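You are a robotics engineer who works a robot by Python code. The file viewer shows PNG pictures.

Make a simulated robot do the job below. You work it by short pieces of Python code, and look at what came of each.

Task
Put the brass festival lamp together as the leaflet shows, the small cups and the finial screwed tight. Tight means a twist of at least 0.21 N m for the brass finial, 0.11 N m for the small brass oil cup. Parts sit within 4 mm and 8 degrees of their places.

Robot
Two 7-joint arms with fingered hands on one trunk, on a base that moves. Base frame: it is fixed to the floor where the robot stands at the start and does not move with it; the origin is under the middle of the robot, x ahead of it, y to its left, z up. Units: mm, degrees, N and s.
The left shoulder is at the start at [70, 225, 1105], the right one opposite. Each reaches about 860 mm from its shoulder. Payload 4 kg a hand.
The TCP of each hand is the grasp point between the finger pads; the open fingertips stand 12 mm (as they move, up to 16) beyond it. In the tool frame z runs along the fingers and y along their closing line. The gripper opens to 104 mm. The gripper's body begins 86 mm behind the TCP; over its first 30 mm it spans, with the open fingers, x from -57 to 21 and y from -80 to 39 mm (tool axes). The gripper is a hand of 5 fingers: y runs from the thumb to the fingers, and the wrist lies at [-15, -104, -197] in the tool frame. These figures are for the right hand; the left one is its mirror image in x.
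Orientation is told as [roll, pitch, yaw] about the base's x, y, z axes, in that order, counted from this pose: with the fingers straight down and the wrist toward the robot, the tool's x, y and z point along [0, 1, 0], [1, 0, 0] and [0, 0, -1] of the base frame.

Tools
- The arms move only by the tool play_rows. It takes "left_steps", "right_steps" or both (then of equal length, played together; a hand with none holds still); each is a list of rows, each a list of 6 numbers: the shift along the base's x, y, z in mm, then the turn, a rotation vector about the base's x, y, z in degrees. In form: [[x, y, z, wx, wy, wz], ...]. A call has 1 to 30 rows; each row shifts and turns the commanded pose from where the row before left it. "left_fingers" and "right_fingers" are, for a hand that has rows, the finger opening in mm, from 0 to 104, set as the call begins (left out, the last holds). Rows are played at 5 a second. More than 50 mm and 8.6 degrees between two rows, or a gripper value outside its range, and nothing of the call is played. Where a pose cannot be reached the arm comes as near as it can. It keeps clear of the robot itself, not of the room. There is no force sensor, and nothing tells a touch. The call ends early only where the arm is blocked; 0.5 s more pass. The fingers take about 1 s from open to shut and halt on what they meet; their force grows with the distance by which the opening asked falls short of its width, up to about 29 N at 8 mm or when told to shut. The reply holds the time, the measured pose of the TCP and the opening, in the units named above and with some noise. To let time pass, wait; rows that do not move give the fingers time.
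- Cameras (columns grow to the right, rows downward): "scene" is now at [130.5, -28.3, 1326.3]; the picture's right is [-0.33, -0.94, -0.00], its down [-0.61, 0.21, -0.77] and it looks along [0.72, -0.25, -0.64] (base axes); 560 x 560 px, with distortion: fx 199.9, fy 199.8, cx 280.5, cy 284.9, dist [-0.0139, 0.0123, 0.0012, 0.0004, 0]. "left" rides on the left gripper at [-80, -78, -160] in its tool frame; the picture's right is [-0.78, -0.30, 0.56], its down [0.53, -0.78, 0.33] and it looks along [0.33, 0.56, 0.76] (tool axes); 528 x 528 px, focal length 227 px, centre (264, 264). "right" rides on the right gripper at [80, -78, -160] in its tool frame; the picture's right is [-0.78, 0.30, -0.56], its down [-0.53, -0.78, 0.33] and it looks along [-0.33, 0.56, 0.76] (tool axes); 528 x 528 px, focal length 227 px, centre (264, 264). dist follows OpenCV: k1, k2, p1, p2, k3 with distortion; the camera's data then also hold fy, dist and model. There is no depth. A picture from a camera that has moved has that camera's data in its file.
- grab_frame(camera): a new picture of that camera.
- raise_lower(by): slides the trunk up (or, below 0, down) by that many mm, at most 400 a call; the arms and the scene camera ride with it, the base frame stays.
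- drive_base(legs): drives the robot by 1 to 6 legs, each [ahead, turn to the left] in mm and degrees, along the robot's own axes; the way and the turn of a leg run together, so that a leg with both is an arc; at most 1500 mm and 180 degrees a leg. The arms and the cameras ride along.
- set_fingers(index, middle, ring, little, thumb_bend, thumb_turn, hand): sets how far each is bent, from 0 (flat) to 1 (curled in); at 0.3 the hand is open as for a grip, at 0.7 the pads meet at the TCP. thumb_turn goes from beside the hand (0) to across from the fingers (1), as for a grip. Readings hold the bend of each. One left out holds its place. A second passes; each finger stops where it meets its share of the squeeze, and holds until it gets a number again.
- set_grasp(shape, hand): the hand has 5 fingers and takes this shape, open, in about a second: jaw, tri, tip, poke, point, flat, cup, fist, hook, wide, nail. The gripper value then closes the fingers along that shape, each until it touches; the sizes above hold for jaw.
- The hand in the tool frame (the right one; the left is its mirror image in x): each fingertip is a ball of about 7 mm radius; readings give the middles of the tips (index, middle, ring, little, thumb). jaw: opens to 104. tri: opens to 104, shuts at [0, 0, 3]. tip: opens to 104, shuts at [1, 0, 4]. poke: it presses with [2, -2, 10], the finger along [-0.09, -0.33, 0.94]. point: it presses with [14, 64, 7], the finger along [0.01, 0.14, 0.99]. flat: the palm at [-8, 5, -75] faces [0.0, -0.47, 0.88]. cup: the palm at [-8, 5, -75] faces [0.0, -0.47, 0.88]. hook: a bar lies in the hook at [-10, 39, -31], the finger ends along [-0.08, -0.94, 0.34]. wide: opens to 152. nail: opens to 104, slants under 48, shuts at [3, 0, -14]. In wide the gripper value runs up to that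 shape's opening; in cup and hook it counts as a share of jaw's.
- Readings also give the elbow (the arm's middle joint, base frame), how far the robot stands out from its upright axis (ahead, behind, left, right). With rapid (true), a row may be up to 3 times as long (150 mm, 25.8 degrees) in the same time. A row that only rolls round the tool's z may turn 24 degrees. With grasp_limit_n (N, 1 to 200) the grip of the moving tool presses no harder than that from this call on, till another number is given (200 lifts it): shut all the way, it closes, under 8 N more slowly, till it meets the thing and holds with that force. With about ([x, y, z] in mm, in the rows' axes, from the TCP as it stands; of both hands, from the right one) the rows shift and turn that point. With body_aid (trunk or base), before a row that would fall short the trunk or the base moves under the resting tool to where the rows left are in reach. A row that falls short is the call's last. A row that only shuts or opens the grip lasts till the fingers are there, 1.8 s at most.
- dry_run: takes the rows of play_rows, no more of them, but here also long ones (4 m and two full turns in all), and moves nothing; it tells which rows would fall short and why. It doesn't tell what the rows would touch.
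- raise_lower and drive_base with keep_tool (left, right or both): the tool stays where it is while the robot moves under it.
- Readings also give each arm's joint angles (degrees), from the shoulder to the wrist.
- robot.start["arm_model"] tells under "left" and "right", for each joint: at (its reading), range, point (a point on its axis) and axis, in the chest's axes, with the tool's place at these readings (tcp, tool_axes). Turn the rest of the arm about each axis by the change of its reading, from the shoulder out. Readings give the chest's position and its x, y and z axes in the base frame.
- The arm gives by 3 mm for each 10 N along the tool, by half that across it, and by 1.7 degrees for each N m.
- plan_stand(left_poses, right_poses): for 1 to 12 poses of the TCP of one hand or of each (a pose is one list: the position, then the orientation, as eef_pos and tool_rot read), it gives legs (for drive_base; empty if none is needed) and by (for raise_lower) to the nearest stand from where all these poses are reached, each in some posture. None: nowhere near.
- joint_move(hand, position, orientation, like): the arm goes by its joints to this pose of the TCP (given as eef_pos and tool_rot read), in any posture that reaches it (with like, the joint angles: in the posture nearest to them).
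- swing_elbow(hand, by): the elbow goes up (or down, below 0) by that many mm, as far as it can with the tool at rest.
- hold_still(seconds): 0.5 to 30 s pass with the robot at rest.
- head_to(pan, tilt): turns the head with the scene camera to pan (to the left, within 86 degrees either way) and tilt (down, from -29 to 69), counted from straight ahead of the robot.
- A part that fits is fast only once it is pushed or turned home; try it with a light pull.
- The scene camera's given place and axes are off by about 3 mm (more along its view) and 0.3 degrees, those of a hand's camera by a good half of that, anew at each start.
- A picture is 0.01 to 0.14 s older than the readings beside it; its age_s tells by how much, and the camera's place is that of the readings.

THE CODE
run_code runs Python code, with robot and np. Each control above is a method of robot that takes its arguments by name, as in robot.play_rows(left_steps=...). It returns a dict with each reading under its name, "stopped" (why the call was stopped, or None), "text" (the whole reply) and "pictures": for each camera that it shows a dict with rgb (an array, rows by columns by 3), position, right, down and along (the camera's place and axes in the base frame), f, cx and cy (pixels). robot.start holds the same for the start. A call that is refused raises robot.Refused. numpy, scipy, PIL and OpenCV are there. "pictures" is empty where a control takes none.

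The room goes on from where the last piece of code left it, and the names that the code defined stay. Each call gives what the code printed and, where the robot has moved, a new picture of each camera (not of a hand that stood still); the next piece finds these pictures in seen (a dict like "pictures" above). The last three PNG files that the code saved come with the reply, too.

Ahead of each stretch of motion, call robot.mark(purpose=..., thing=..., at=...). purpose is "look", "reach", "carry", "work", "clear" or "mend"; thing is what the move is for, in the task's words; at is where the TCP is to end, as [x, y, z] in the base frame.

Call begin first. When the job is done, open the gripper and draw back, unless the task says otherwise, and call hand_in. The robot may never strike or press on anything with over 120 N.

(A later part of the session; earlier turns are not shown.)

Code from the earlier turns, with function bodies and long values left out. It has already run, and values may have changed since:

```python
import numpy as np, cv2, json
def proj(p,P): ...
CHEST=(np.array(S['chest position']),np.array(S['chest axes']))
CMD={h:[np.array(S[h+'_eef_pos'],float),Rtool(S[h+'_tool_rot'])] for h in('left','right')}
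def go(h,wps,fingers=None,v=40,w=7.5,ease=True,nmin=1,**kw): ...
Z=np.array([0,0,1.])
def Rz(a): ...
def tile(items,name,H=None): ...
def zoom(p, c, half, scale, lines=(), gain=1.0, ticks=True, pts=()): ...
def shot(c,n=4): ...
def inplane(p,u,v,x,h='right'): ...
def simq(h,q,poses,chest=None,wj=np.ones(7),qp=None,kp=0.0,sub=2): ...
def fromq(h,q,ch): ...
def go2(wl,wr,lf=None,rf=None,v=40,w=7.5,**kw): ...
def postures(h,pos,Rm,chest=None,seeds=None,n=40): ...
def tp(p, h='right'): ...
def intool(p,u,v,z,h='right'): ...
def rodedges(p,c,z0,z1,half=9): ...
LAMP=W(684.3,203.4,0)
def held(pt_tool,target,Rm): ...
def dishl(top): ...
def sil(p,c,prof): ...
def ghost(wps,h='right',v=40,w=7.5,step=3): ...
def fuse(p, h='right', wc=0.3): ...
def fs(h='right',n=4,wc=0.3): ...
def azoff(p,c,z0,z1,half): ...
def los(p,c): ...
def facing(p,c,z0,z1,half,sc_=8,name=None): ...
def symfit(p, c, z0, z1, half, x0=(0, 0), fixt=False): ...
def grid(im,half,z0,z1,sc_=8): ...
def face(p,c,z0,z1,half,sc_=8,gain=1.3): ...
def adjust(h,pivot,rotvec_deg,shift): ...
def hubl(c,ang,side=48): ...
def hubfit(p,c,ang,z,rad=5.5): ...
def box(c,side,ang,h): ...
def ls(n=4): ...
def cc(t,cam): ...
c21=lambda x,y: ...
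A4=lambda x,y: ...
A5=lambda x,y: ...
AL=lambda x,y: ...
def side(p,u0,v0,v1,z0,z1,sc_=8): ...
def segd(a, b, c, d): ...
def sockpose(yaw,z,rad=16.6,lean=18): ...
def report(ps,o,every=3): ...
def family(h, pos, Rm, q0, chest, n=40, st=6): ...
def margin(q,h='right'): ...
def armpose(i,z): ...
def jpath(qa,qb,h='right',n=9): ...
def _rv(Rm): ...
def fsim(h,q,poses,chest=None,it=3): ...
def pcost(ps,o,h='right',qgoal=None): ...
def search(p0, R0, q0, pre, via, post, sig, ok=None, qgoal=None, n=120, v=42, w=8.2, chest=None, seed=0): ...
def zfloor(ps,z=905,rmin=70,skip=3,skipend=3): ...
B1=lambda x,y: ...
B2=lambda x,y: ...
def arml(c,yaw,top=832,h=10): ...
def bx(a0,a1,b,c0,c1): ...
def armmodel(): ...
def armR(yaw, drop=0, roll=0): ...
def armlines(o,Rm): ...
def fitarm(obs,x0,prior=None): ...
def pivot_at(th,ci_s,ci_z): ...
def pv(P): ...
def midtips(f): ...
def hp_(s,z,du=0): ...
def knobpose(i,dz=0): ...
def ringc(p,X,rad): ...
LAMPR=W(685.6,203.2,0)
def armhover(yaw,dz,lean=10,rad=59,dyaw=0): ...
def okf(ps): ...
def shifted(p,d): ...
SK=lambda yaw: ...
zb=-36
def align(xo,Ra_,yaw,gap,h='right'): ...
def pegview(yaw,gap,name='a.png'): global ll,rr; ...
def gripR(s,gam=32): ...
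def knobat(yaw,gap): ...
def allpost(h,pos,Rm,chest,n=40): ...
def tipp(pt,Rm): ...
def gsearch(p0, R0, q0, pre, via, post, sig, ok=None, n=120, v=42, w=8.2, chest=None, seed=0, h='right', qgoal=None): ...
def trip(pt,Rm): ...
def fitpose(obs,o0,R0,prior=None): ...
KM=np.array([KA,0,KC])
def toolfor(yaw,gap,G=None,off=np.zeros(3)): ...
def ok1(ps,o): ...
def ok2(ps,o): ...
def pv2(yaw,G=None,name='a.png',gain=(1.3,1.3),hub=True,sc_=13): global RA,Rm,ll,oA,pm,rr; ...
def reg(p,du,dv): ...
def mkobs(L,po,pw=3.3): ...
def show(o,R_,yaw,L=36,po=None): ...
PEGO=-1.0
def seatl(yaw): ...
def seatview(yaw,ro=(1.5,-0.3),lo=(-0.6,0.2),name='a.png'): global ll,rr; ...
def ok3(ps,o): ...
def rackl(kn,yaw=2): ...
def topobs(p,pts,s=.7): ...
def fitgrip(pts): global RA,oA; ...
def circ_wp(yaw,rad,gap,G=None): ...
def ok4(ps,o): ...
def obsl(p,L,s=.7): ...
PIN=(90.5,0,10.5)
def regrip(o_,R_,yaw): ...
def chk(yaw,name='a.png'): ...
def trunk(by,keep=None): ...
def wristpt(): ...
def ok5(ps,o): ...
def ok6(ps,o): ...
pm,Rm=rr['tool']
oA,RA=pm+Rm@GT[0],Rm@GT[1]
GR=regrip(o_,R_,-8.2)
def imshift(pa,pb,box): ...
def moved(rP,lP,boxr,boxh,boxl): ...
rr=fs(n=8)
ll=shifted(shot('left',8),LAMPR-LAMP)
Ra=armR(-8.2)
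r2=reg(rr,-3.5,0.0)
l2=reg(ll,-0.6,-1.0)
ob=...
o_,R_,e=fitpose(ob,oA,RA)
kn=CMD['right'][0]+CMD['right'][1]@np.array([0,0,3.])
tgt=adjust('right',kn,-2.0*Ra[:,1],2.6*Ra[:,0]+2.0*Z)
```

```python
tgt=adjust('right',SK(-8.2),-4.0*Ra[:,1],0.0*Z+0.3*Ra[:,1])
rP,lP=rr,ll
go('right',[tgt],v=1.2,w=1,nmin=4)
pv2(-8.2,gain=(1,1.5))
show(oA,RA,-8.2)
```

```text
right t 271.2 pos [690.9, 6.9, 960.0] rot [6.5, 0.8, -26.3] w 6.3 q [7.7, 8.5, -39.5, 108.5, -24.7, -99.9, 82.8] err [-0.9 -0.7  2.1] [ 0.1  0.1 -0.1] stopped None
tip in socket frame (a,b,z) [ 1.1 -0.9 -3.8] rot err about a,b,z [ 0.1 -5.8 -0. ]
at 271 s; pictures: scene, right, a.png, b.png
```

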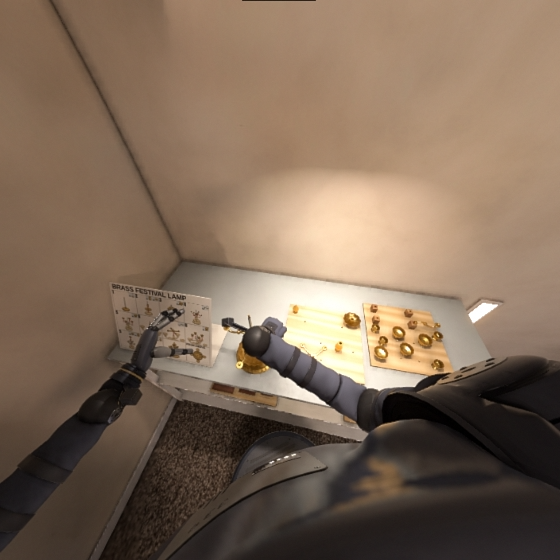

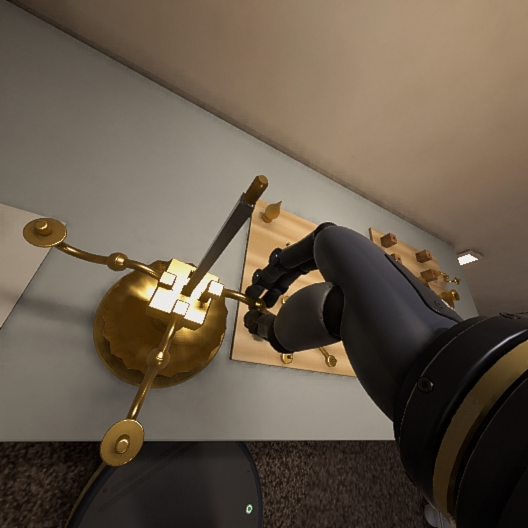

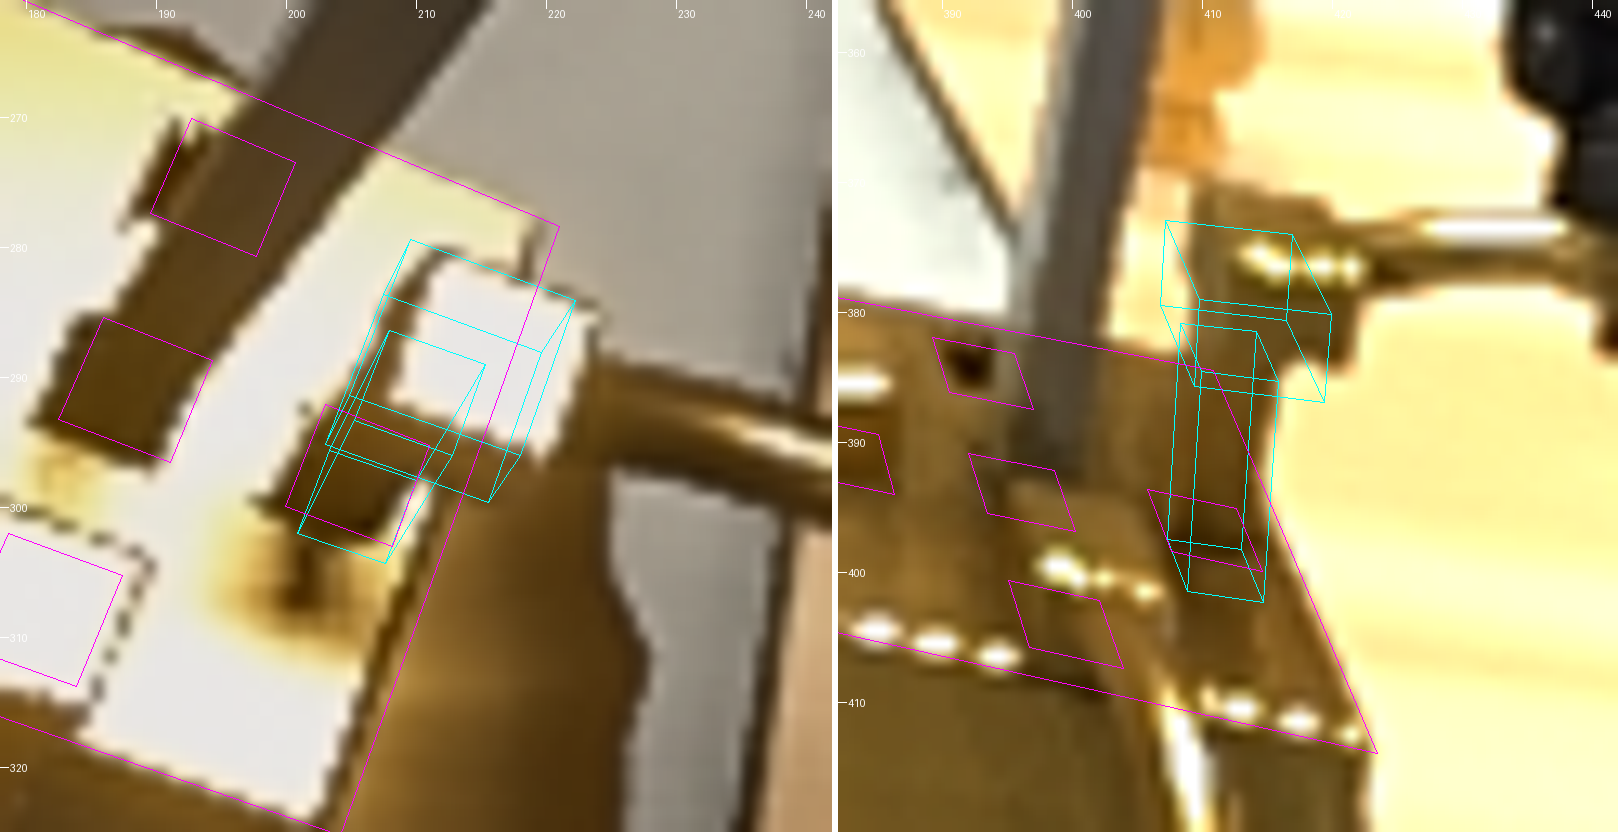

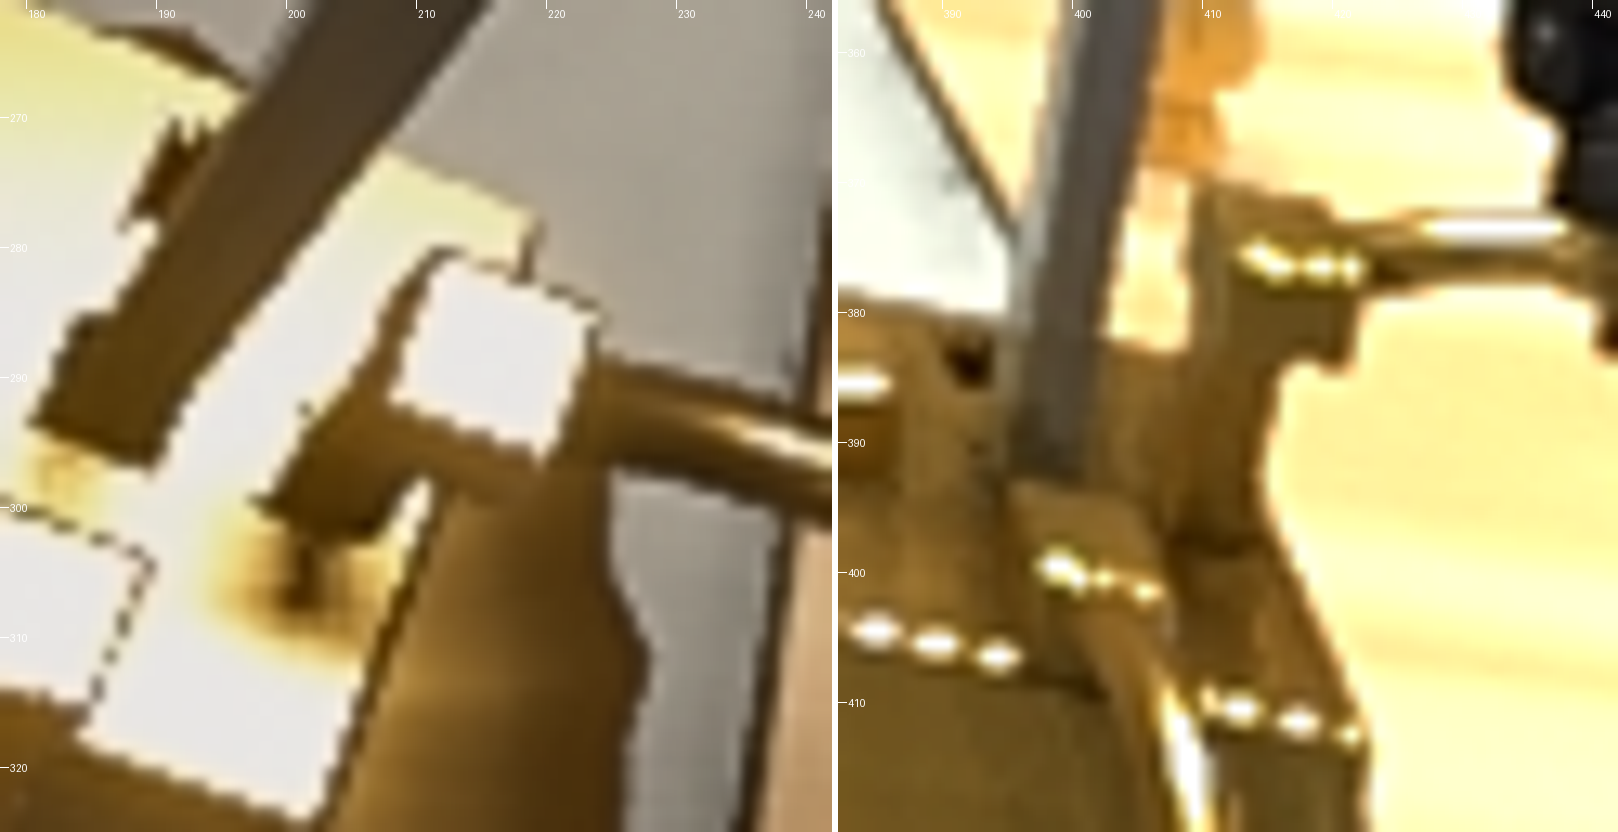

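```python
print(CHEST[0])
tgt=adjust('right',SK(-8.2),np.zeros(3),1.0*Ra[:,0]-2.0*Z+0.5*Ra[:,1])
rP,lP=rr,ll
go('right',[tgt],v=1.0,w=1,nmin=3)
pv2(-8.2,gain=(1,1.5))
show(oA,RA,-8.2);print(CHEST[0])
```

```text
[ 232.3  -51.3 1397.9]
right t 271.9 pos [690.4, 7.0, 957.4] rot [6.5, 0.8, -26.3] w 6.4 q [7.5, 8.6, -39.4, 108.4, -24.7, -99.5, 82.9] err [-1.5  0.5  1.5] [ 0.1  0.1 -0.1] stopped None
tip in socket frame (a,b,z) [ 1.7 -0.8 -5.9] rot err about a,b,z [ 0.1 -5.8 -0. ]
[ 232.   -51.5 1398. ]
at 272 s; pictures: scene, a.png, b.png
```

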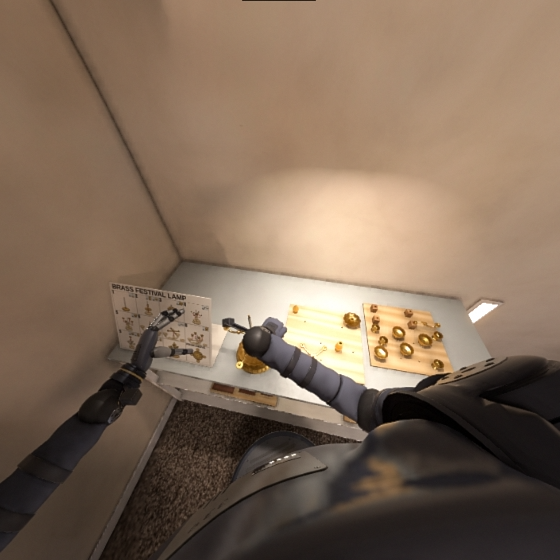

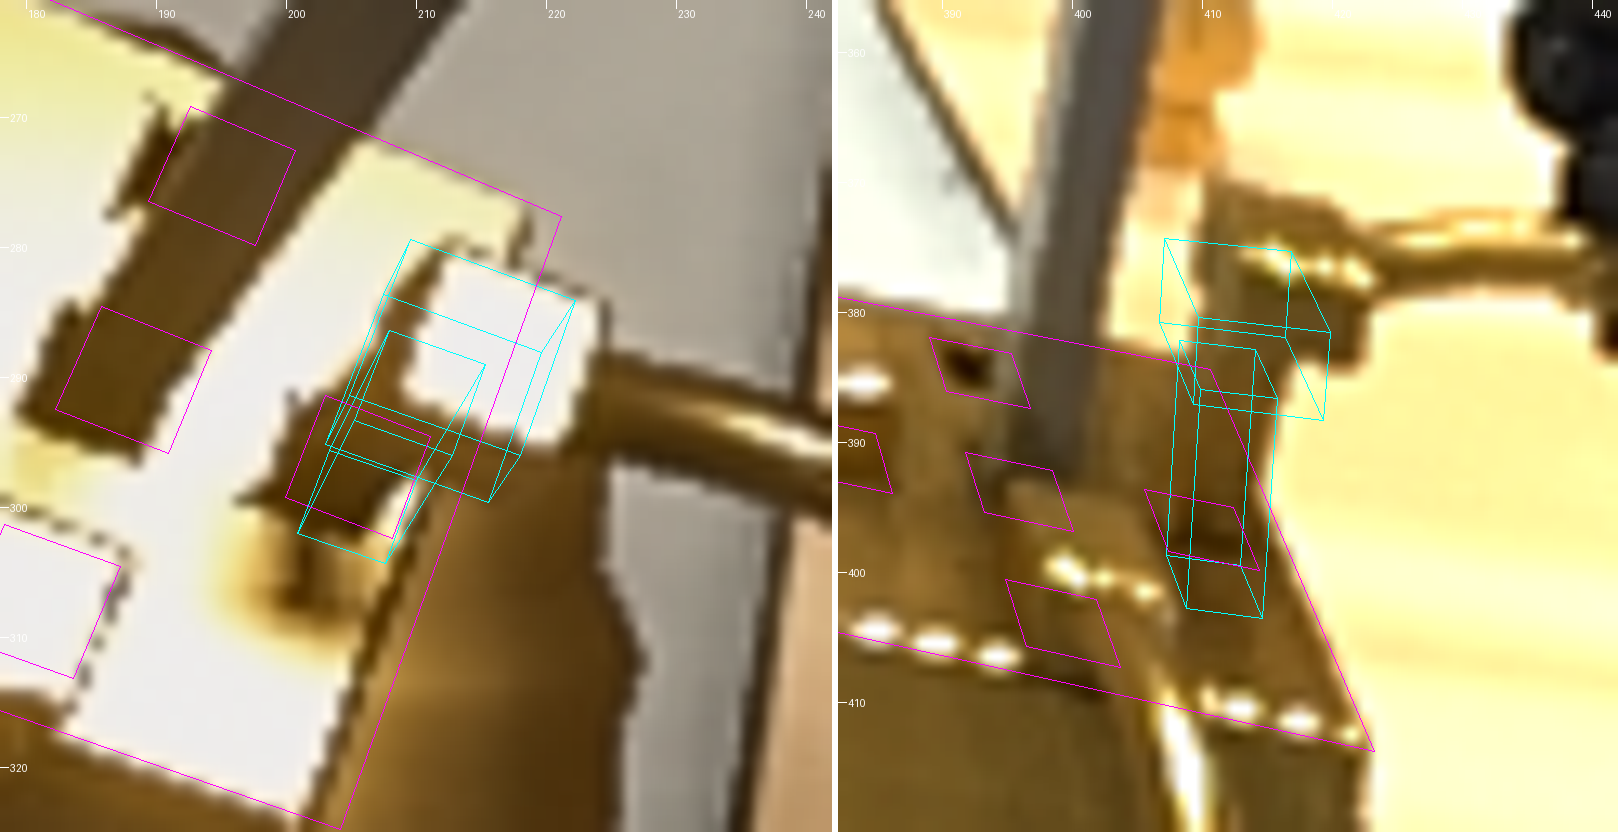

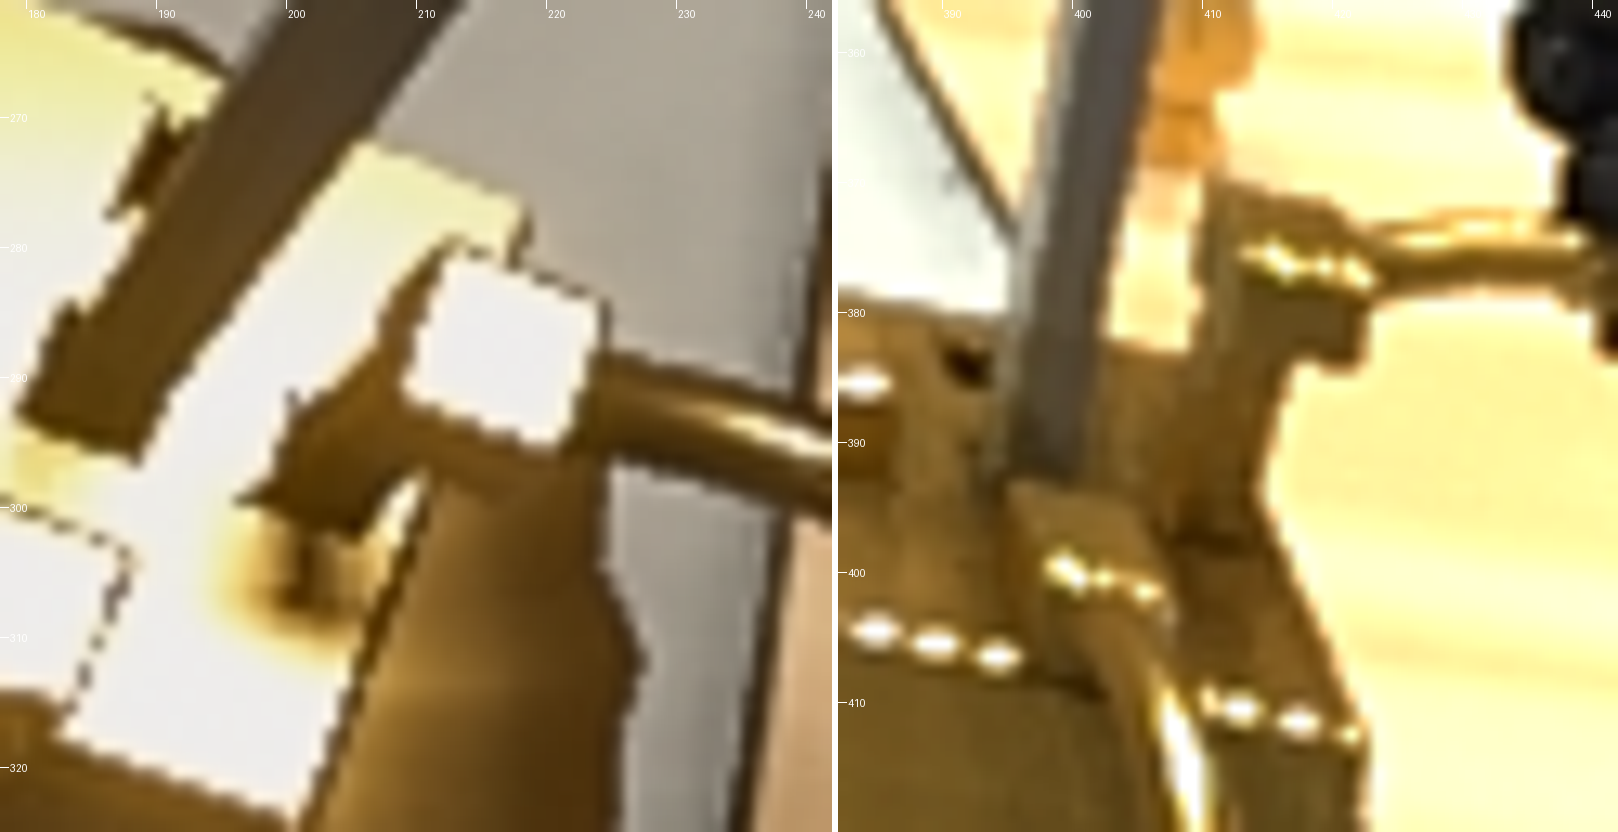

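```python
l8=shot('left',8);print(l8['rgb'][392:403,405:417,0].astype(int))
tgt=adjust('right',SK(-8.2),np.zeros(3),-1.6*Ra[:,1]+0.3*Z)
rP,lP=rr,ll
go('right',[tgt],v=0.6,w=1,nmin=3)
pv2(-8.2,gain=(1,1.5))
show(oA,RA,-8.2);print(CHEST[0]);l8=shot('left',8);print(l8['rgb'][392:403,405:417,0].astype(int))
```

```text
[[ 75  69  69  69  64  65  64  62  58 105 200 200]
 [ 70  70  71  68  61  61  63  61  64 123 205 200]
 [ 67  69  73  60  54  55  60  58  57 111 204 205]
 [ 72  64  72  55  50  53  60  60  57  83 160 207]
 [ 75  55  65  47  43  48  59  60  59  61 119 212]
 [ 87  62  50  40  40  40  42  45  53  56  95 187]
 [ 92  74  53  51  52  47  45  46  53  57  62 128]
 [ 93  83  64  51  56  61  62  64  64  66  61  97]
 [131 104  76  54  55  64  66  65  67  69  64  86]
 [207 160  91  56  56  62  64  64  67  69  67  71]
 [122 107 102  66  54  58  59  64  69  72  73  75]]
right t 272.6 pos [689.4, 5.9, 957.7] rot [6.5, 0.8, -26.3] w 6.4 q [7.3, 8.7, -39.5, 108.6, -24.8, -99.6, 83.0] err [-1.  -1.2  1.5] [ 0.1  0.1 -0.1] stopped None
tip in socket frame (a,b,z) [ 2.3 -2.  -5.9] rot err about a,b,z [ 0.1 -5.8 -0. ]
[ 232.3  -51.2 1397.9]
[[ 69  75  72  74  64  62  64  63  59  94 184 202]
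 [ 74  75  74  74  60  59  63  62  56  95 189 202]
 [ 67  66  71  68  53  54  60  58  54  87 172 205]
 [ 73  59  70  58  49  50  59  60  55  58 119 204]
 [ 81  60  62  47  42  45  51  58  53  50  93 183]
 [ 90  67  48  38  36  38  39  45  43  46  81 163]
 [ 95  76  57  49  47  47  45  47  46  51  61 122]
 [ 92  83  62  51  56  61  61  63  65  67  63  87]
 [118 118  78  52  57  66  68  65  67  70  68  63]
 [184 198 119  62  56  62  64  65  68  70  72  72]
 [117 123 105  66  53  56  58  65  68  71  74  78]]
at 273 s; pictures: scene, a.png, b.png
```

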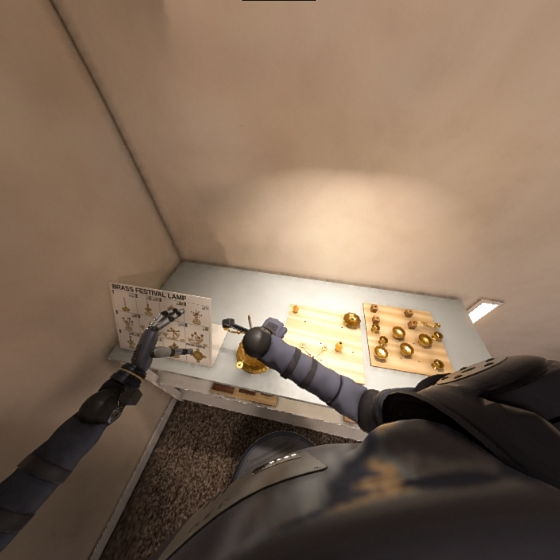

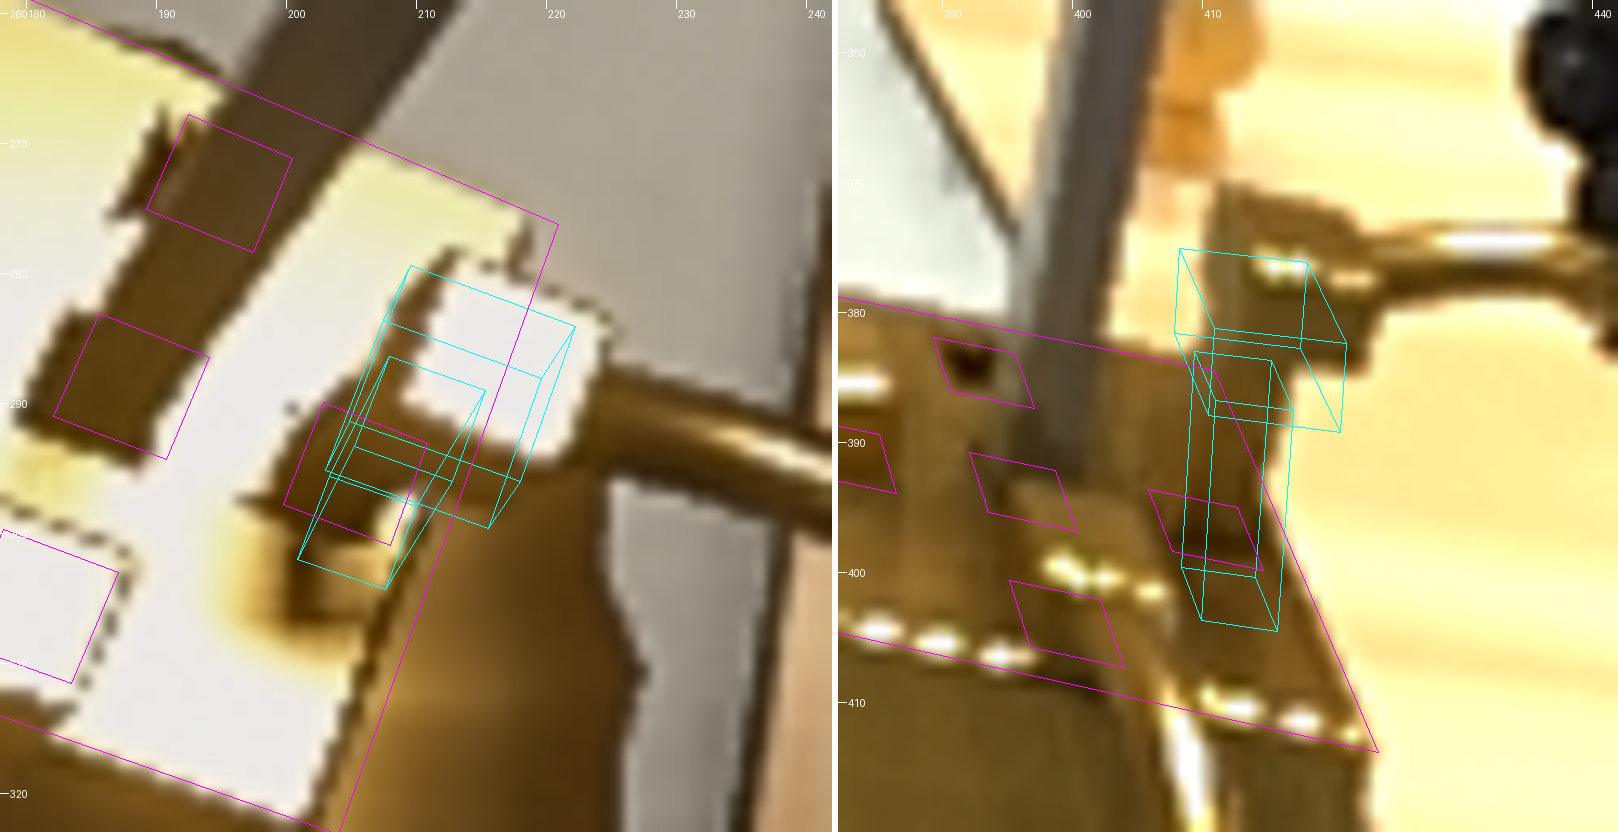

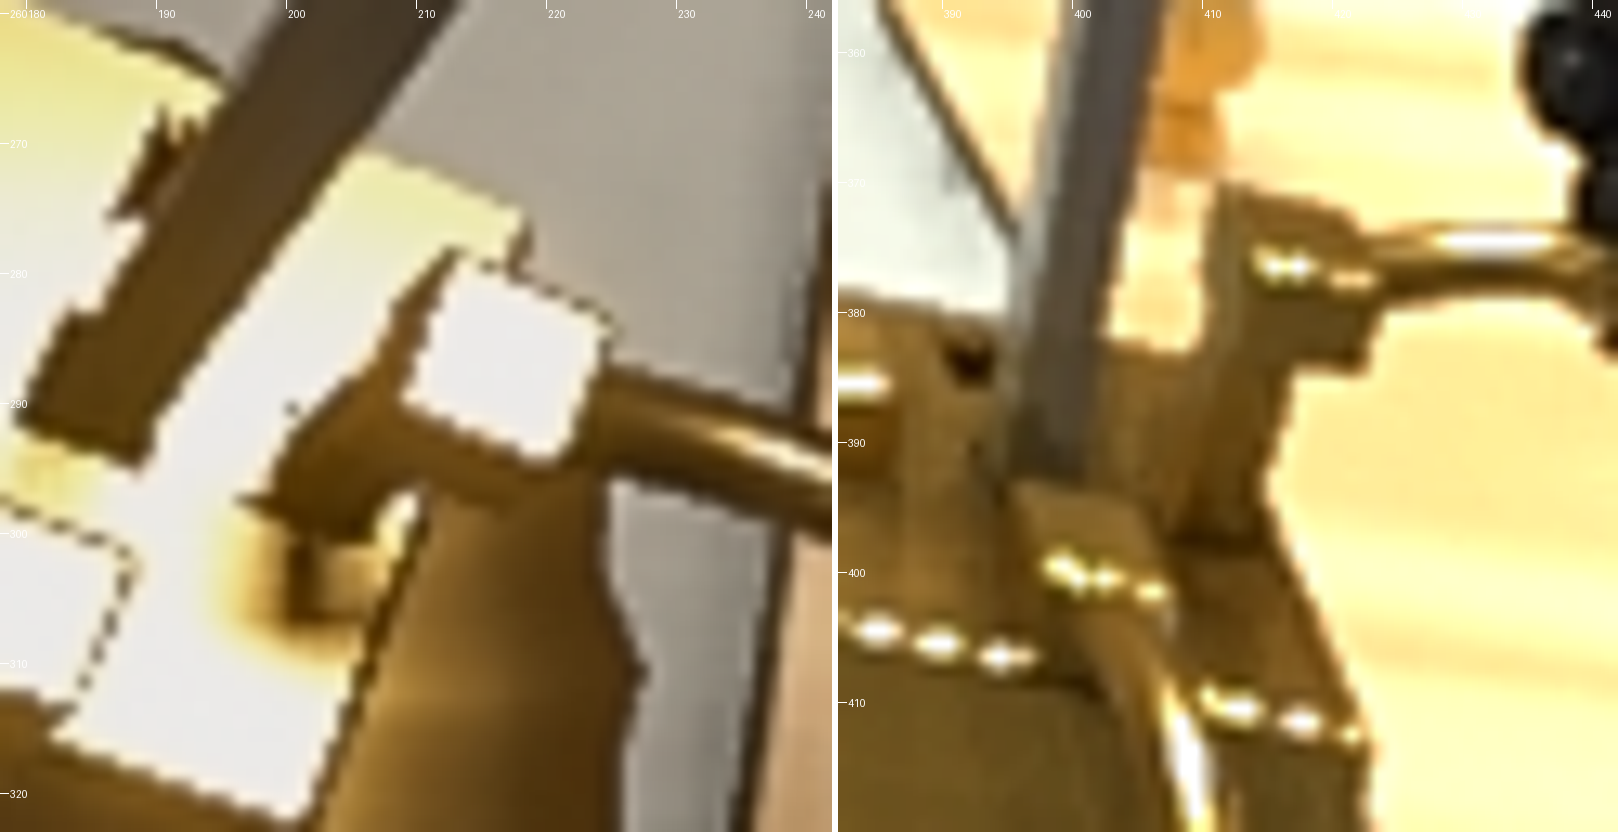

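```python
rC,lC=fs(n=8),shifted(shot('left',8),LAMPR-LAMP)
trunk(4)
pv2(-8.2,gain=(1,1.5))
show(oA,RA,-8.2);print(CHEST[0]);l8=shot('left',8);print(l8['rgb'][392:403,405:417,0].astype(int));print(l8['rgb'][381:388,388:396,0].astype(int))
```

```text
trunk 1397.9 -> 1402.6 None
right t 273.3 pos [690.4, 7.2, 961.7] rot [6.4, 0.9, -26.3] w 6.3 q [7.6, 8.8, -39.8, 108.2, -24.5, -99.5, 83.4] err [-0.   0.1  1.5] [ 0.   0.2 -0.1] stopped None
tip in socket frame (a,b,z) [ 1.1 -2.  -2.3] rot err about a,b,z [ 0.  -5.8  0. ]
[ 233.1  -49.6 1402.6]
[[ 68  71  70  61  60  60  60  55  92 182 192 189]
 [ 66  67  68  59  58  58  57  51  97 193 195 190]
 [ 66  68  66  56  55  56  56  53  87 171 194 191]
 [ 61  70  64  50  50  54  56  54  76 149 198 194]
 [ 60  64  54  45  47  53  54  55  64 114 198 200]
 [ 70  60  46  41  44  48  54  52  57  84 160 205]
 [ 71  51  38  38  39  38  48  42  43  64 119 210]
 [ 80  55  43  36  30  28  34  35  40  55  96 185]
 [ 85  64  50  50  46  41  42  44  50  58  74 141]
 [ 84  67  50  49  60  64  65  65  68  71  68 107]
 [120 101  60  47  56  64  66  66  69  77  71  85]]
[[117 121 148 161 172 174 161  95]
 [ 90  86  98 101 102  99  94  83]
 [ 94  77  76  81  81  83  83  78]
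 [ 94  73  50  52  68  94  93  82]
 [ 89  77  40  26  32  54  80  78]
 [ 88  86  59  30  26  47  78  75]
 [ 87  91  87  58  48  52  79  72]]
at 273 s; pictures: scene, left, a.png, b.png
```

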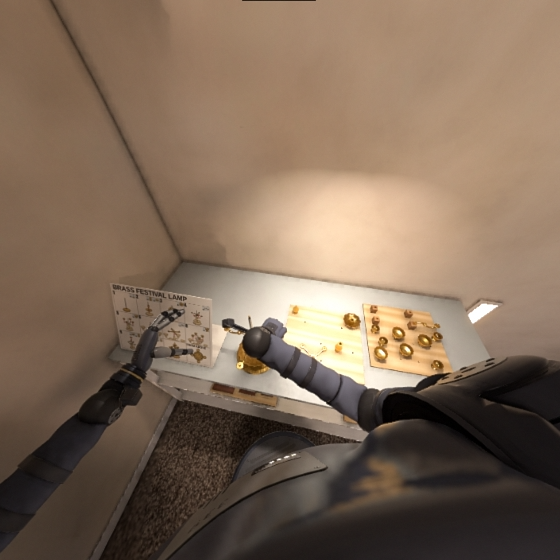

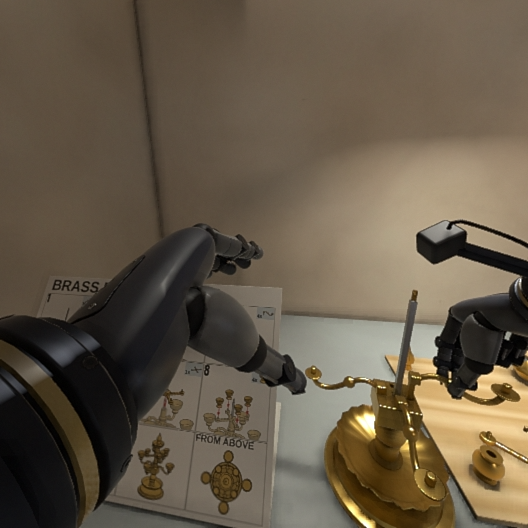

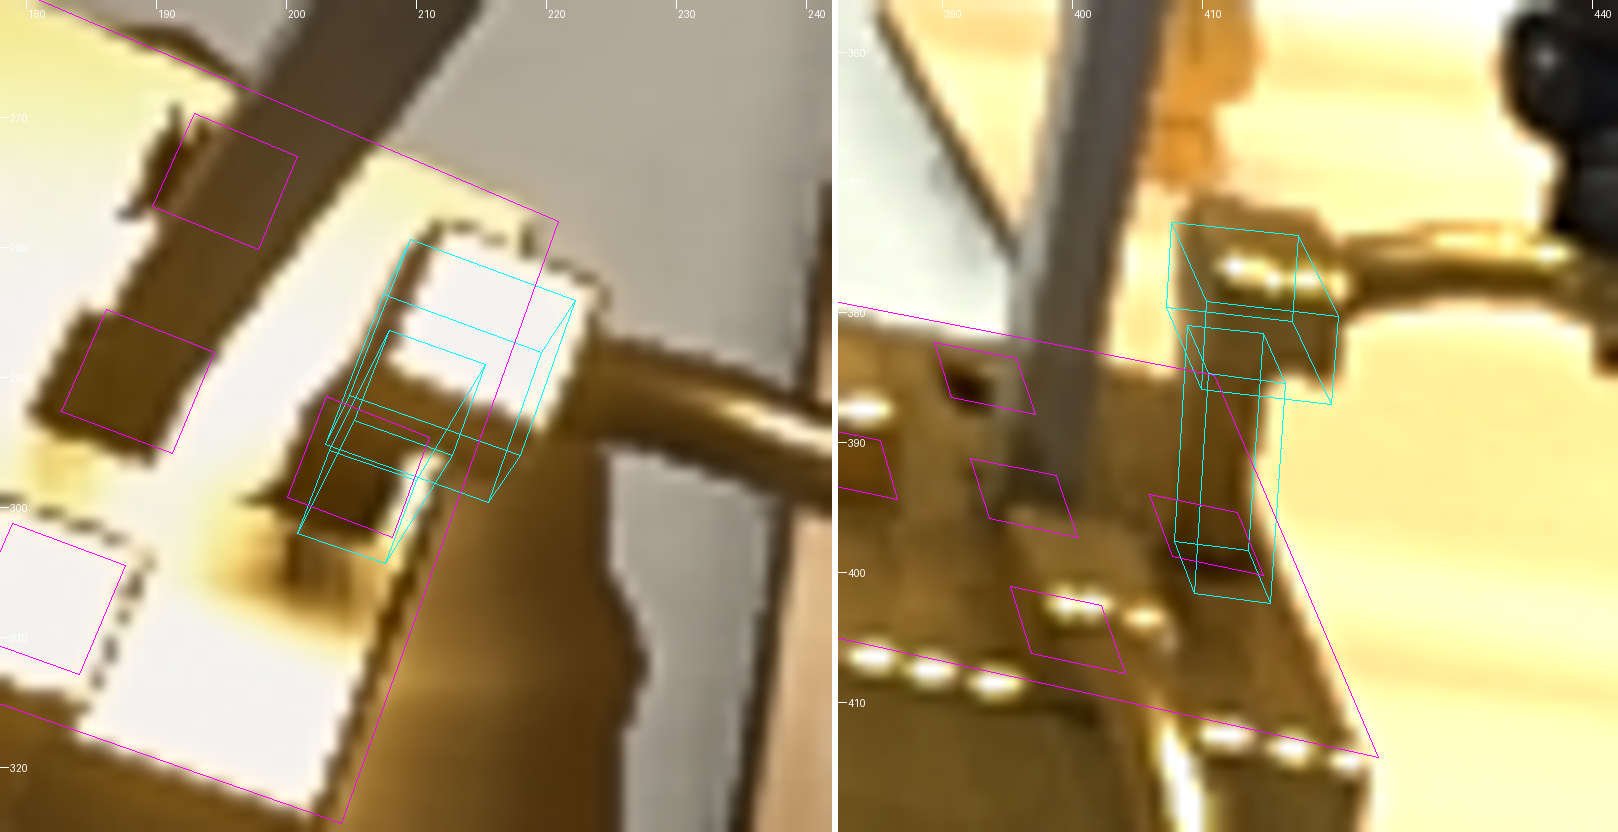

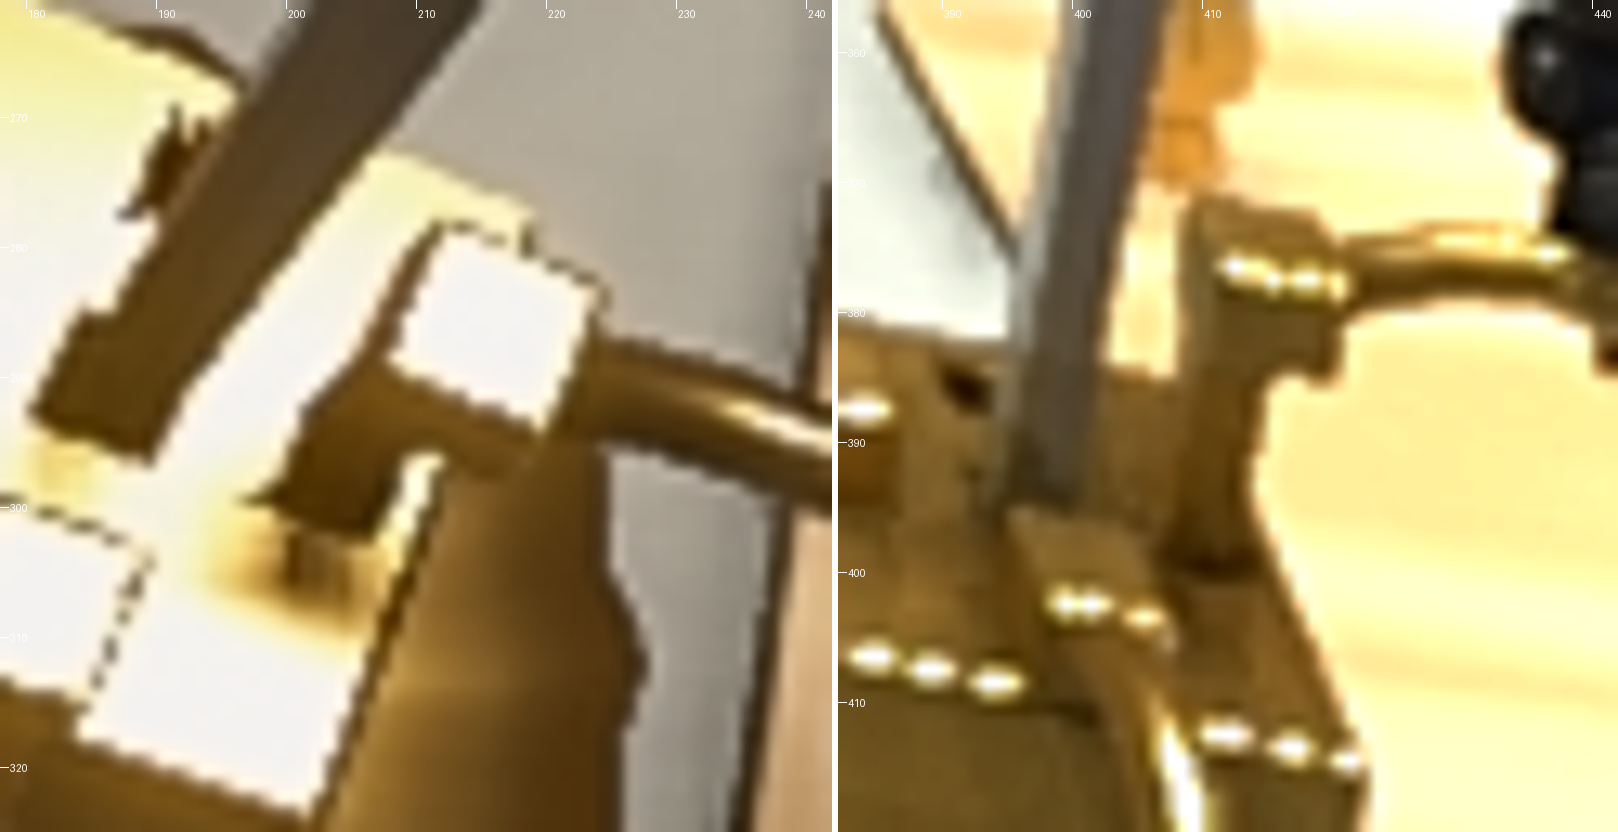

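```python
rr=fs(n=8);ll=shifted(shot('left',8),LAMPR-LAMP);pm,Rm=rr['tool']
tile([zoom(rr,(225,295),(45,32),10,gain=1.0),zoom(ll,(455,385),(70,40),7,gain=1.3)],'a.png')
```

```text
at 273 s; pictures: a.png
```

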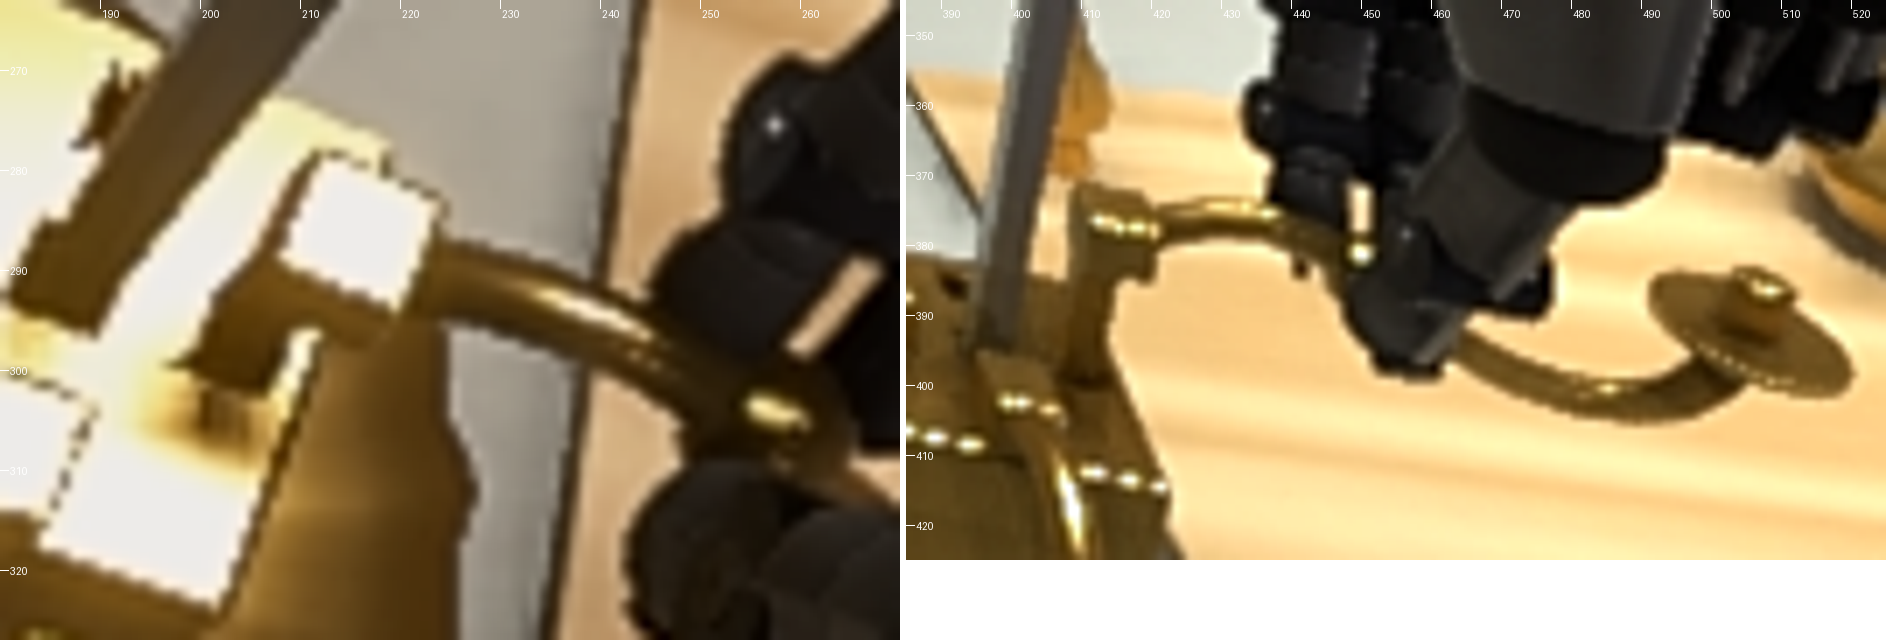

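```python
c=SK(-8.2)+Ra@np.array([4,-4,0]);print(proj(rr,c),proj(ll,c))
r2=reg(rr,*(np.array([206.7,302.6])-proj(rr,c)));l2=reg(ll,*(np.array([414.1,401.3])-proj(ll,c)))
ob=topobs(r2,[(211.6,278.0),(224.4,283.0),(207.6,289.0),(220.0,294.2),None,None,(256.3,305.3)],.5)
ob+=obsl(l2,[(PIN,507.5,385.5),((-5.5,5.5,0),409.0,371.0),((5.5,5.5,0),418.8,372.5),((5.5,-5.5,0),421.3,378.2),((5.5,-5.5,-10),420.0,385.6),((-5.5,-5.5,0),411.2,376.2)],.5)
o_,R_,e=fitpose(ob,oA,RA);print(e.round(1));show(o_,R_,-8.2);chk(-8.2)
print('head',Ra.T@(o_-SK(-8.2)),'knob in socket frame',Ra.T@(o_+R_@KM-SK(-8.2)))
```

```text
[208.3 302.4] [414.8 400.3]
[ 0.9 -1.4 -0.3 -0.3 -0.5  0.1  0.2  0.8  0.7  1.4 -0.8 -0.2 -0.5 -0.5 -0.6  0.5  0.3  0.6 -0.1 -0.4  0.3  0.3]
tip in socket frame (a,b,z) [-1.7 -2.4  1.8] rot err about a,b,z [-2.4  1.2 -1.1]
head [ 0.1 -0.9 37.8] knob in socket frame [40.2 -1.9 33.2]
at 273 s; pictures: a.png
```

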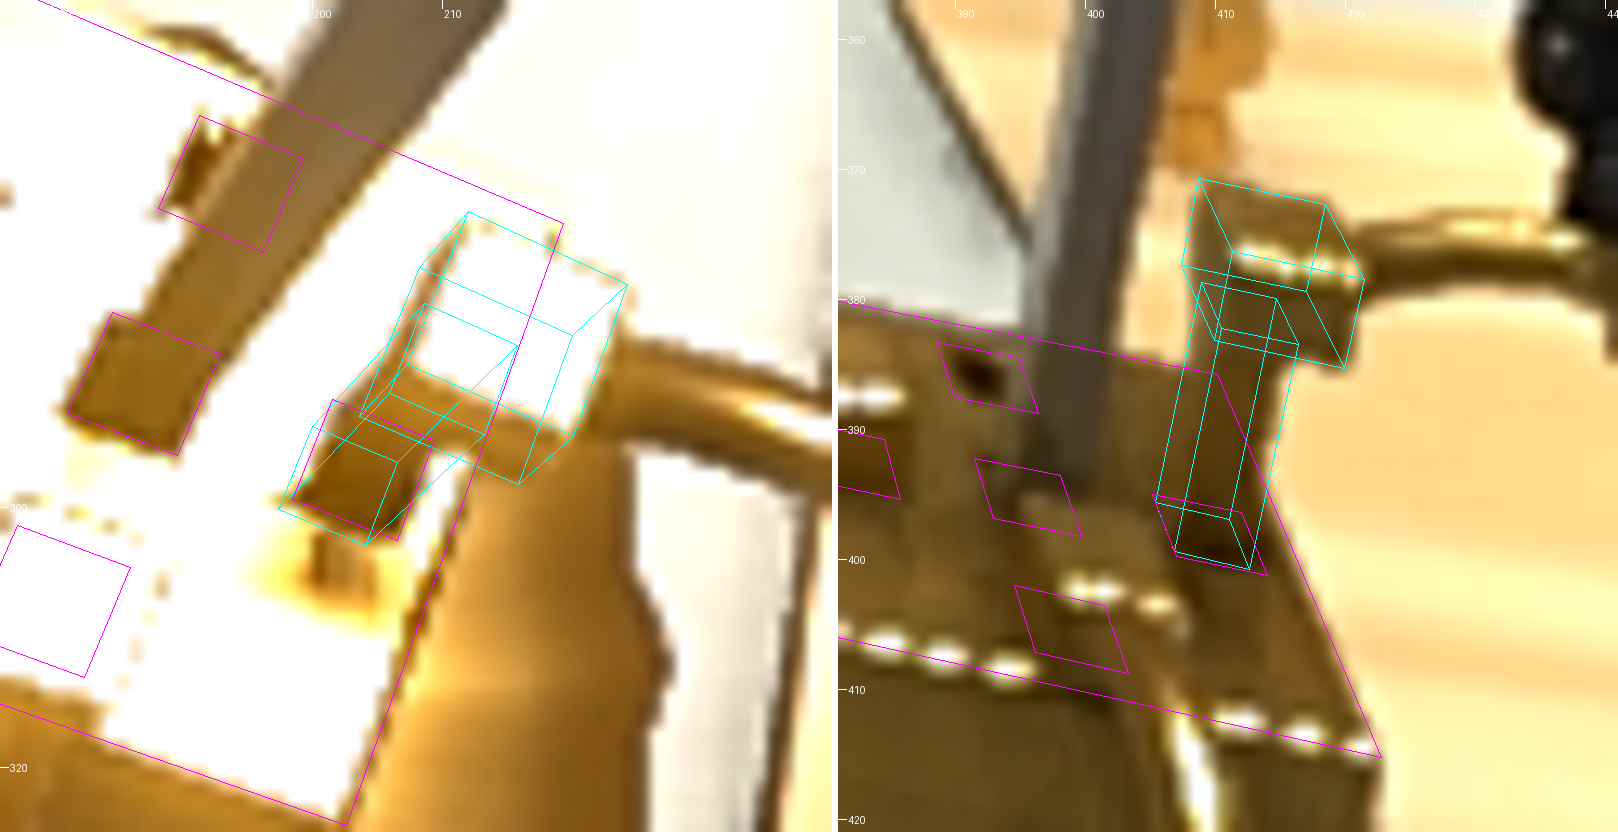

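```python
tip=SK(-8.2)+Ra@np.array([-0.9,1.1,1.9])
tgt=adjust('right',tip,-3.0*Ra[:,0]+1.0*Z,-0.7*Ra[:,1]-0.4*Ra[:,0]+1.5*Z)
go('right',[tgt],v=1.0,w=1,nmin=3)
trunk(-2)
pv2(-8.2,gain=(1,1.5))
print(CHEST[0]);l8=shot('left',8);print(l8['rgb'][392:404,405:417,0].astype(int))
```

```text
right t 274.8 pos [692.1, 6.5, 961.8] rot [6.3, 3.8, -25.2] w 6.3 q [8.1, 8.9, -37.7, 108.7, -20.7, -99.7, 81.0] err [-0.2 -0.3 -0.1] [0.2 0.1 0. ] stopped None
trunk 1402.5 -> 1402.5 None
right t 275.4 pos [692.3, 7.2, 959.7] rot [6.2, 3.8, -25.3] w 6.2 q [8.0, 9.0, -37.7, 108.5, -20.8, -99.5, 81.2] err [ 0.   0.4 -0.2] [ 0.1  0.1 -0.1] stopped None
[ 233.3  -49.4 1402.5]
[[ 77  66  65  75  75  60  56  58  58  53 104 202]
 [ 79  63  65  73  72  58  56  57  55  59 121 201]
 [ 70  60  59  73  73  57  53  56  54  58 122 204]
 [ 68  58  62  75  68  51  52  53  52  50 109 206]
 [ 83  60  57  74  57  46  47  53  53  49  93 179]
 [ 91  74  57  65  49  41  44  53  53  48  61 122]
 [ 94  84  59  52  42  36  36  38  42  47  55  94]
 [ 91  86  68  54  48  51  45  42  40  47  58  82]
 [121  89  66  53  54  58  59  61  61  61  65  68]
 [200 147  89  56  54  57  63  65  64  64  71  72]
 [155 218 138  73  54  57  64  65  64  66  72  77]
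 [ 89 118  82  79  60  55  57  60  64  67  72  80]]
at 275 s; pictures: scene, a.png, b.png
```

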